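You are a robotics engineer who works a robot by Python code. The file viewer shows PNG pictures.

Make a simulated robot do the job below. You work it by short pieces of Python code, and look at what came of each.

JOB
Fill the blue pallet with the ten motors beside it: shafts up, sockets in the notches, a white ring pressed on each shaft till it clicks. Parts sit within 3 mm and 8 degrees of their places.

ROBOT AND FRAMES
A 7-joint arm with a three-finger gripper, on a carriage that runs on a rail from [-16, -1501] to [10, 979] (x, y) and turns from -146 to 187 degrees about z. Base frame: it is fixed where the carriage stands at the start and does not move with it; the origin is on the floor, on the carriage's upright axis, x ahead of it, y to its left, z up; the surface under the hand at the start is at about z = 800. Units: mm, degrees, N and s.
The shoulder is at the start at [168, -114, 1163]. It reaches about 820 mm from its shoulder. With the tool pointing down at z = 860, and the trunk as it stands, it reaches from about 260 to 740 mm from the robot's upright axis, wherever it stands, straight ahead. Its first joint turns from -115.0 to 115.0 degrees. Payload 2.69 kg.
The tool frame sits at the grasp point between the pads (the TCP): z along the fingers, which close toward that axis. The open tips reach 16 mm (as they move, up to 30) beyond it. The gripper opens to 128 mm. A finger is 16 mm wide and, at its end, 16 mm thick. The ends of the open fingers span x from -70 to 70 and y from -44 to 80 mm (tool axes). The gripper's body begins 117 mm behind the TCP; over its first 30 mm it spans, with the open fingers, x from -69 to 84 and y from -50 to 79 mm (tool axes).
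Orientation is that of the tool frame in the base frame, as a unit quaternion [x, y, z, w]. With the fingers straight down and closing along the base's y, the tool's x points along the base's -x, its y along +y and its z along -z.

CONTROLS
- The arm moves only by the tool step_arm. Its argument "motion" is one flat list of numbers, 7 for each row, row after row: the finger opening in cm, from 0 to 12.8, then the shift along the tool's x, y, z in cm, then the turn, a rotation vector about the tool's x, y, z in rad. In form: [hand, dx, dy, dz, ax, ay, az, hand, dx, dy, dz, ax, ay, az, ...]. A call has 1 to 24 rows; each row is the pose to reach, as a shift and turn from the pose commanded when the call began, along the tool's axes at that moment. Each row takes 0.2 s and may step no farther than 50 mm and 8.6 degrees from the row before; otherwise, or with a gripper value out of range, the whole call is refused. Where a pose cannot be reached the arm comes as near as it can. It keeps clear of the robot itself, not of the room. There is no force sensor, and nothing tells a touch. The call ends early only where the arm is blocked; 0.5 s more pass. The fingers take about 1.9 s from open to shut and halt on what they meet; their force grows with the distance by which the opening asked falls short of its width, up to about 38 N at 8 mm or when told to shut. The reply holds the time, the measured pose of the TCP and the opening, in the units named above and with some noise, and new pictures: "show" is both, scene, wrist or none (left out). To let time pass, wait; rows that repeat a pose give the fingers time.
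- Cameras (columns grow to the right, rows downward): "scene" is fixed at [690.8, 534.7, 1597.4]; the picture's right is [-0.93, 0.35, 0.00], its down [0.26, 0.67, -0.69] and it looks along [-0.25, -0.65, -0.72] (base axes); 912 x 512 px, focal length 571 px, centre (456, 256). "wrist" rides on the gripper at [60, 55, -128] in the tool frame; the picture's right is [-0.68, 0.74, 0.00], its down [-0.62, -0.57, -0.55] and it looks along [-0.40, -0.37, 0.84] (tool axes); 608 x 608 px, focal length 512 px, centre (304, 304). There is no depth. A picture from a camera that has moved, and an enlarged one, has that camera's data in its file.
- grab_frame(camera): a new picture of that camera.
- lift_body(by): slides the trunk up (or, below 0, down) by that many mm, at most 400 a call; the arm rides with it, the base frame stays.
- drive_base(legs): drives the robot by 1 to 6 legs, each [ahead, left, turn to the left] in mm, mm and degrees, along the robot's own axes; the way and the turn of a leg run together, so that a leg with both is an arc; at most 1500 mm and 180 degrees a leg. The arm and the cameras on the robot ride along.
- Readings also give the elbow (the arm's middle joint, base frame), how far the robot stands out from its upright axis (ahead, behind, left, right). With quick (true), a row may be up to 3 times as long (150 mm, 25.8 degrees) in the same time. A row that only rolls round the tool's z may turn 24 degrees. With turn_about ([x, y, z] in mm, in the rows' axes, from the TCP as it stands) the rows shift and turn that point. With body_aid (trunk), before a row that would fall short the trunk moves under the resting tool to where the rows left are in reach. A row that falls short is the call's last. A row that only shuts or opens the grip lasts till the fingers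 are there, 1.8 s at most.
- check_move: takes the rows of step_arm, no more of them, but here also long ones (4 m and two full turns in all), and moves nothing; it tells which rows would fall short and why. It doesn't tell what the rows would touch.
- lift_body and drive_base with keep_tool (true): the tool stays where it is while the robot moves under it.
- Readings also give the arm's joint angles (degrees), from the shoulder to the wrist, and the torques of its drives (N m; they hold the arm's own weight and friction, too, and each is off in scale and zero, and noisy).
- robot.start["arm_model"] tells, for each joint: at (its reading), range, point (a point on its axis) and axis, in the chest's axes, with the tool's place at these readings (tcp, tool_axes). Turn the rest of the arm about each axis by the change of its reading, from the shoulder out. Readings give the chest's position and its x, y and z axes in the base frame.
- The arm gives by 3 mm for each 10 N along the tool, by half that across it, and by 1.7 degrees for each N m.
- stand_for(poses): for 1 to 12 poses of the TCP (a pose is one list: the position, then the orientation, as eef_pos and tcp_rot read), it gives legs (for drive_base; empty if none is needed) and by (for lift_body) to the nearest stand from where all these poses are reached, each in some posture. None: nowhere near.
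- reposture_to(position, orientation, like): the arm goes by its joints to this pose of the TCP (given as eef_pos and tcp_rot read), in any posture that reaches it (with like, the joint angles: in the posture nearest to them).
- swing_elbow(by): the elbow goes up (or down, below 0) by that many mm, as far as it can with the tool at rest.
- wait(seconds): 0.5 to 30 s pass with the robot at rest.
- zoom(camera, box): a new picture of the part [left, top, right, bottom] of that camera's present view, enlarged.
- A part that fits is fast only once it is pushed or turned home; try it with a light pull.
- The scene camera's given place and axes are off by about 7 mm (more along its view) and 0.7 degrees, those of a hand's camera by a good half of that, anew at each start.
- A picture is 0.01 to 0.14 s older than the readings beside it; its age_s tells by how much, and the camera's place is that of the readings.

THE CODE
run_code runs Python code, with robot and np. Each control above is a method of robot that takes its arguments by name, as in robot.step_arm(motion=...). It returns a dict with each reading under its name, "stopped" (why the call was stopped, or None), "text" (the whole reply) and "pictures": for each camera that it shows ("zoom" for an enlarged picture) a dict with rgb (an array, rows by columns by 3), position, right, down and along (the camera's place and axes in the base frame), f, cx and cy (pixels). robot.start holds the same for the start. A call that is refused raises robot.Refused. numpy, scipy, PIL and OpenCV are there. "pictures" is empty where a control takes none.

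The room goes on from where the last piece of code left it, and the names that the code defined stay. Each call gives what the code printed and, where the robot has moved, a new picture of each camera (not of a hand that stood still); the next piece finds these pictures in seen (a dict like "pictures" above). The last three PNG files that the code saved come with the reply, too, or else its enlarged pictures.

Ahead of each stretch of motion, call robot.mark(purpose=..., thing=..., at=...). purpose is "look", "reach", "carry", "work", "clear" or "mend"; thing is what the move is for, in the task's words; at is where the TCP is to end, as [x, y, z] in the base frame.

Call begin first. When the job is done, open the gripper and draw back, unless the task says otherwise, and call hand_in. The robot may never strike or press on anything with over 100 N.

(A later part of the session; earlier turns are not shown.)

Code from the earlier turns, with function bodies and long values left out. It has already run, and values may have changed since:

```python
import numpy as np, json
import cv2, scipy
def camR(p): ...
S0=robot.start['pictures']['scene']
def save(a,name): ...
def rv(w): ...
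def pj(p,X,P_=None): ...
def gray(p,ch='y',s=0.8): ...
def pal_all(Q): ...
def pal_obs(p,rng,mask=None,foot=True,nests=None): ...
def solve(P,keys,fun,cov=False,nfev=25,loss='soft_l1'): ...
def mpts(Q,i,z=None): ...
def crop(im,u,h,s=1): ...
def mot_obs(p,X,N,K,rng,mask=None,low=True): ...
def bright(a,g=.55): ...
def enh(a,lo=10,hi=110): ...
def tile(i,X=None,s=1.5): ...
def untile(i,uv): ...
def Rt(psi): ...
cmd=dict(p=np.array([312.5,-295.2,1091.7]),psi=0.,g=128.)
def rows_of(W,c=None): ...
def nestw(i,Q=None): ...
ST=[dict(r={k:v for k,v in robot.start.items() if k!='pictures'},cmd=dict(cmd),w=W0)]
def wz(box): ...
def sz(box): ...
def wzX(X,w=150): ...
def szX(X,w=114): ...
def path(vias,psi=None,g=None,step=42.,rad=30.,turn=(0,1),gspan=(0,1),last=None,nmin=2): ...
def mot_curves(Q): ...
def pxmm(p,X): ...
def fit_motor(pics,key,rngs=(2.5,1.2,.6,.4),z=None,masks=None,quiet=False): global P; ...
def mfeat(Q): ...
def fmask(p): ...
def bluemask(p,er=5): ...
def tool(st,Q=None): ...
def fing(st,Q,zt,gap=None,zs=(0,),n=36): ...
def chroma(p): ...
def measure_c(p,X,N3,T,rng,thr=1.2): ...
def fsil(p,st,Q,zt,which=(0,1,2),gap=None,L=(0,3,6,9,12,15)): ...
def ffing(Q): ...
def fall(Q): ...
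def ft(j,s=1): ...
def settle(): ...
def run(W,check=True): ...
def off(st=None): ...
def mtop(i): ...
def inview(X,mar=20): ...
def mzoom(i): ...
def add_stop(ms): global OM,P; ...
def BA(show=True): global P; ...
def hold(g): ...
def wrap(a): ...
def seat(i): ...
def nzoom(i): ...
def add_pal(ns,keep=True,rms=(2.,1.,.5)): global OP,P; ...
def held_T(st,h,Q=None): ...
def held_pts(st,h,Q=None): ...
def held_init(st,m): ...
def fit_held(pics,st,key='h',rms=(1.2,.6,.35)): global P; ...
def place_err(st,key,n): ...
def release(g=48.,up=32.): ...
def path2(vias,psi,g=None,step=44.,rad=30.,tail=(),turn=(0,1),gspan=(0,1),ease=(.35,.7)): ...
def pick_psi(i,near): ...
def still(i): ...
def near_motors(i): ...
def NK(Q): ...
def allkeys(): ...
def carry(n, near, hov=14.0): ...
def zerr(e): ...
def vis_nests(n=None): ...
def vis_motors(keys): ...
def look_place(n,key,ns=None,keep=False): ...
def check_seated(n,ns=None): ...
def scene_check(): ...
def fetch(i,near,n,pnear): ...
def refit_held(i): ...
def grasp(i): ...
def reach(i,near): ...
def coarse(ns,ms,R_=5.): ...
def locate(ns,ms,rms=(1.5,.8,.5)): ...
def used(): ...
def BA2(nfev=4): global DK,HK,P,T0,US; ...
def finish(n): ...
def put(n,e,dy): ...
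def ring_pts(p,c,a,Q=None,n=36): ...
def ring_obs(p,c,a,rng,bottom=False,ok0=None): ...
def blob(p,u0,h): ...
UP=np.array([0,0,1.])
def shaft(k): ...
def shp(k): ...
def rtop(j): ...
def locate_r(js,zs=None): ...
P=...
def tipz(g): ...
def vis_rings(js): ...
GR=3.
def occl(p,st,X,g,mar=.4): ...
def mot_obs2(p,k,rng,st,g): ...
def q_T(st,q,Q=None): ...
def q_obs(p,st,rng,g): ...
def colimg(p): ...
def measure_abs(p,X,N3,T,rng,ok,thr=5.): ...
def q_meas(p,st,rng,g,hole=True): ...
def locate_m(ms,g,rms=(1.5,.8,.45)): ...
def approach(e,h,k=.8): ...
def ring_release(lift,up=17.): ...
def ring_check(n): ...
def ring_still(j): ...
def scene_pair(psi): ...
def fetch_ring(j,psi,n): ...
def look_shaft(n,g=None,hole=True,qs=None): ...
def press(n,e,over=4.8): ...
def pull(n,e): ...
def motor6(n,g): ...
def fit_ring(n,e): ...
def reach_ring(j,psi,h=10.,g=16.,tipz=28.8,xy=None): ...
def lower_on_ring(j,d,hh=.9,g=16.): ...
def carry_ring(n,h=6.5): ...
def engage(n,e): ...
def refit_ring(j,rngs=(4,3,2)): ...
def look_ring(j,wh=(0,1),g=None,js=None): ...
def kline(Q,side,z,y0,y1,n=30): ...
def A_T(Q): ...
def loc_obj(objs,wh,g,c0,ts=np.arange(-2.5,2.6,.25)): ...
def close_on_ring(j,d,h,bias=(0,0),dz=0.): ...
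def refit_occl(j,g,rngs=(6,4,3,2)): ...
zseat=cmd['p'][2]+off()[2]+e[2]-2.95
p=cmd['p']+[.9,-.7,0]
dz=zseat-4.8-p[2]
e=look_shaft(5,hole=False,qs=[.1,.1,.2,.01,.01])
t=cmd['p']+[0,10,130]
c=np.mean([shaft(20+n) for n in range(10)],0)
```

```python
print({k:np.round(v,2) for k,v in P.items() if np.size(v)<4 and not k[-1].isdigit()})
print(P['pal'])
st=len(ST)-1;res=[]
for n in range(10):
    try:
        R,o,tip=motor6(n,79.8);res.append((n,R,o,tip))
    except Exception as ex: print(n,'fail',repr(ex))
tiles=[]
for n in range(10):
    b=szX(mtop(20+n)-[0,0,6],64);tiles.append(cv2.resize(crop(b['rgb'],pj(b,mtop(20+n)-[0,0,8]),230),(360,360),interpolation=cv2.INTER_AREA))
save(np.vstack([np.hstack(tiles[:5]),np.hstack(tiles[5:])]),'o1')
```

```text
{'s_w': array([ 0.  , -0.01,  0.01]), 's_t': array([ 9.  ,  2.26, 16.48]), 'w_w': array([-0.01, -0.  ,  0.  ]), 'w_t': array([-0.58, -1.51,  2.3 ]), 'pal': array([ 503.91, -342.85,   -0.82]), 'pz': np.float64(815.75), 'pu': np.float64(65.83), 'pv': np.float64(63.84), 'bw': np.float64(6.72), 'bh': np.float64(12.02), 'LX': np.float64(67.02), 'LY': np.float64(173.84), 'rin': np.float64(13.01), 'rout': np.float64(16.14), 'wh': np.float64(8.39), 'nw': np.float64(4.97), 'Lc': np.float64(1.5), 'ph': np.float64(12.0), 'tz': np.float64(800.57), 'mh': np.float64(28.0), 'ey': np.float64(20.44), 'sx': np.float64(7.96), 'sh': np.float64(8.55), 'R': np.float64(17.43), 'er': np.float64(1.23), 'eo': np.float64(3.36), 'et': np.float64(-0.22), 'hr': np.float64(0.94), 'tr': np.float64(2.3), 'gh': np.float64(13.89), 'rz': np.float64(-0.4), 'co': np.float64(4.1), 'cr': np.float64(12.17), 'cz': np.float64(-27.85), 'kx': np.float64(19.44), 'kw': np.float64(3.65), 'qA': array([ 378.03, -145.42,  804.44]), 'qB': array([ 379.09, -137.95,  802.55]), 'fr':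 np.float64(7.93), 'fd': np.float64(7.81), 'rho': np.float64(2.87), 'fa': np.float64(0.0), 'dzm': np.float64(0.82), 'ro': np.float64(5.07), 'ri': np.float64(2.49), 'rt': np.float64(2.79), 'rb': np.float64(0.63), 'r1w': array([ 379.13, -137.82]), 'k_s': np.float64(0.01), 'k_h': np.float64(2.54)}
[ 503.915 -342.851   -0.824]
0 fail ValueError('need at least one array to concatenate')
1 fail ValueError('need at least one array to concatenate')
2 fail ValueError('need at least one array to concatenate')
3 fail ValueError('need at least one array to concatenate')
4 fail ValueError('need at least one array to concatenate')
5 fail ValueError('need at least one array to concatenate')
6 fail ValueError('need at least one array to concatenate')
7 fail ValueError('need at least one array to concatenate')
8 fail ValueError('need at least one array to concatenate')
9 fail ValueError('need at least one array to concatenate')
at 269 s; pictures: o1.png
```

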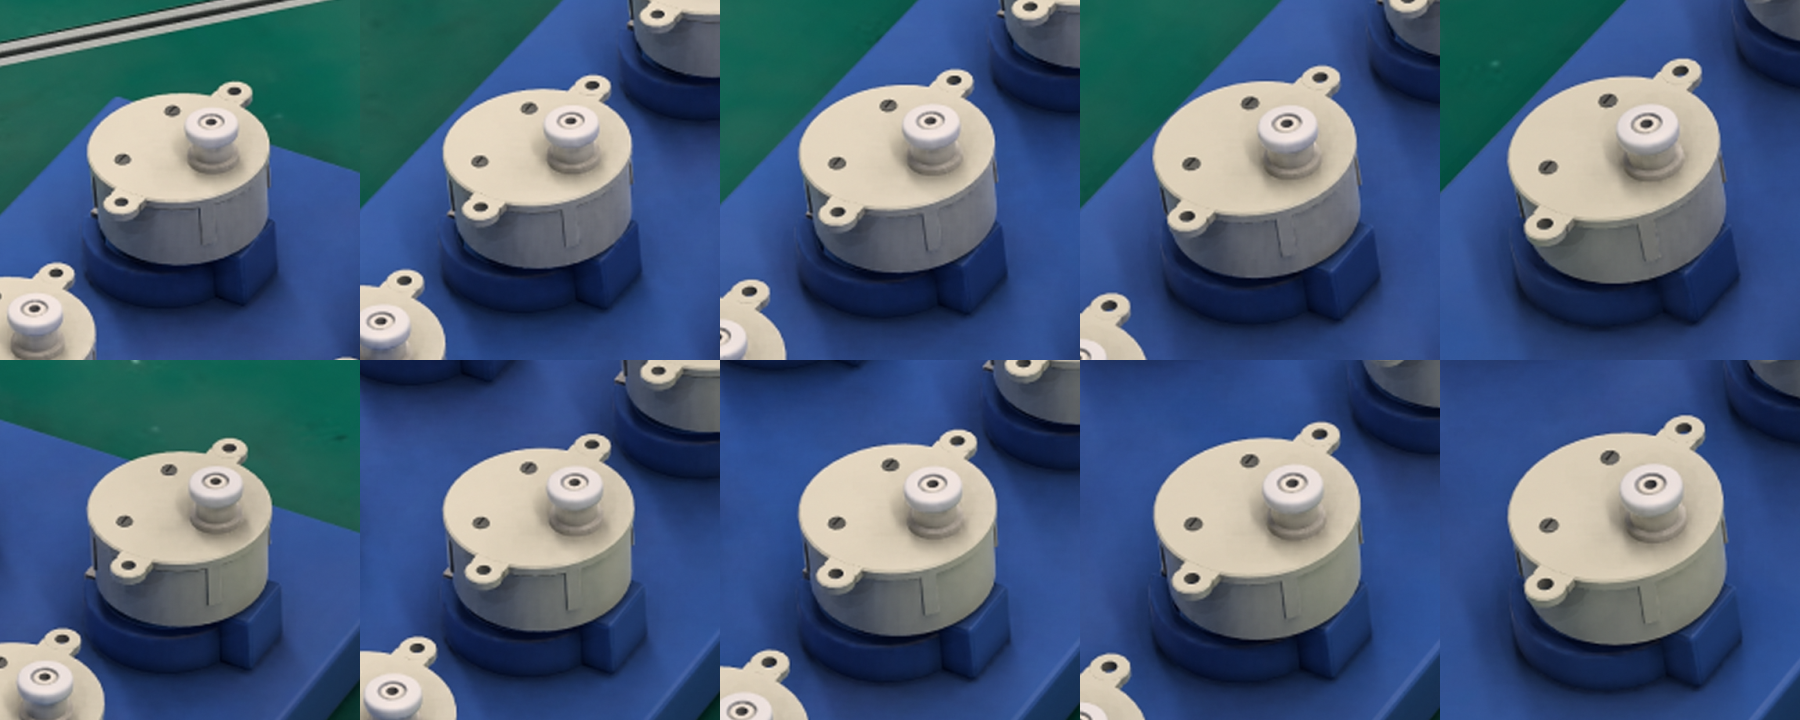

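```python
L,N0,K=mot_curves(P)
for n in range(10):
    k=20+n;m=P['m%d'%k].copy();c=mtop(k);p=szX(c,80);P['d3']=np.zeros(3);s=pxmm(p,c)
    def TT(Q): return rv([0,0,m[2]+Q['d3'][2]]),c+np.r_[Q['d3'][:2],0]
    for rm in (1.,.6,.35):
        R,o=TT(P);i,u,nn=mot_obs(p,L@R.T+o,N0@R.T,K,max(2,rm*s),low=False)[:3]
        Q,r=solve(P,['d3'],lambda Q:((pj(p,L[i]@TT(Q)[0].T+TT(Q)[1],Q)-u)*nn).sum(1)/(s*.1));P.update(Q)
    R,o=TT(P);can=o+R@[P['co'],0,0];tip=o+R@[-P['sx'],0,P['sh']]
    X,N,T,K2=ring_pts(p,tip,UP,P,72);P['dz1']=np.zeros(1)
    for rm in (.6,.35):
        X,N,T,K2=ring_pts(p,tip+UP*P['dz1'][0],UP,P,72);i2,u2,n2=measure_abs(p,X,N,T,max(2,rm*s),K2<2,3.)
        Q,r2=solve(P,['dz1'],lambda Q:((pj(p,ring_pts(p,tip+np.array(UP)*Q['dz1'][0],UP,Q,72)[0][i2],Q)-u2)*n2).sum(1)/(s*.1));P.update(Q)
    print(n,'since seated',P['d3'][:2].round(2),'can-nest',(can-nestw(n))[:2].round(2),'yaw',round(np.degrees(m[2]+P['d3'][2]-P['pal'][2]),1),len(i),np.median(abs(r.fun)).round(2),'ring top - tip',P['dz1'].round(2),len(i2))
first=S0['rgb'] if 'rgb' in S0 else None
now=robot.grab_frame(camera='scene')['pictures']['scene']['rgb']
save(np.vstack([robot.start['pictures']['scene']['rgb'],now]),'o1')
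```

```text
0 since seated [0.02 0.01] can-nest [-0.19  0.65] yaw -1.8 85 0.27 ring top - tip [0.02] 89
1 since seated [-0.    0.08] can-nest [-0.26  0.52] yaw 0.9 85 0.38 ring top - tip [0.04] 89
2 since seated [-0.01  0.1 ] can-nest [-0.45  0.33] yaw 1.9 85 0.4 ring top - tip [0.07] 96
3 since seated [0.02 0.2 ] can-nest [ 0.65 -0.53] yaw -0.3 85 0.48 ring top - tip [0.09] 101
4 since seated [-0.    0.16] can-nest [-0.45  0.56] yaw 1.8 85 0.52 ring top - tip [0.11] 102
5 since seated [0.01 0.02] can-nest [ 0.82 -0.55] yaw 0.6 85 0.36 ring top - tip [0.08] 100
6 since seated [0.08 0.35] can-nest [ 0.87 -0.2 ] yaw 0.5 85 0.38 ring top - tip [0.09] 98
7 since seated [0.07 0.3 ] can-nest [ 0.37 -0.41] yaw -1.1 84 0.44 ring top - tip [0.08] 102
8 since seated [0.03 0.21] can-nest [-0.34  0.66] yaw -0.2 85 0.43 ring top - tip [0.08] 97
9 since seated [-0.01  0.18] can-nest [-0.09 -0.37] yaw -0.3 85 0.51 ring top - tip [0.08] 100
at 269 s; pictures: o1.png
```

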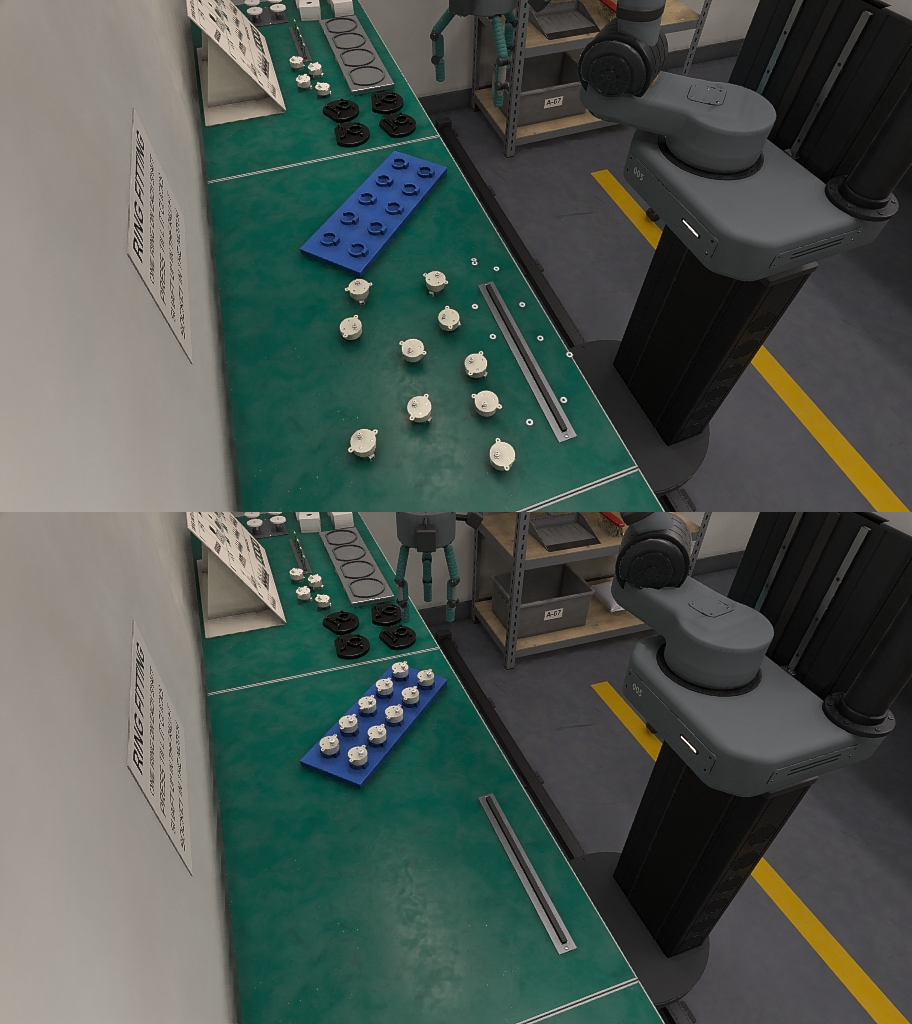

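Request:
hand_in()

```text
Handed in.
```

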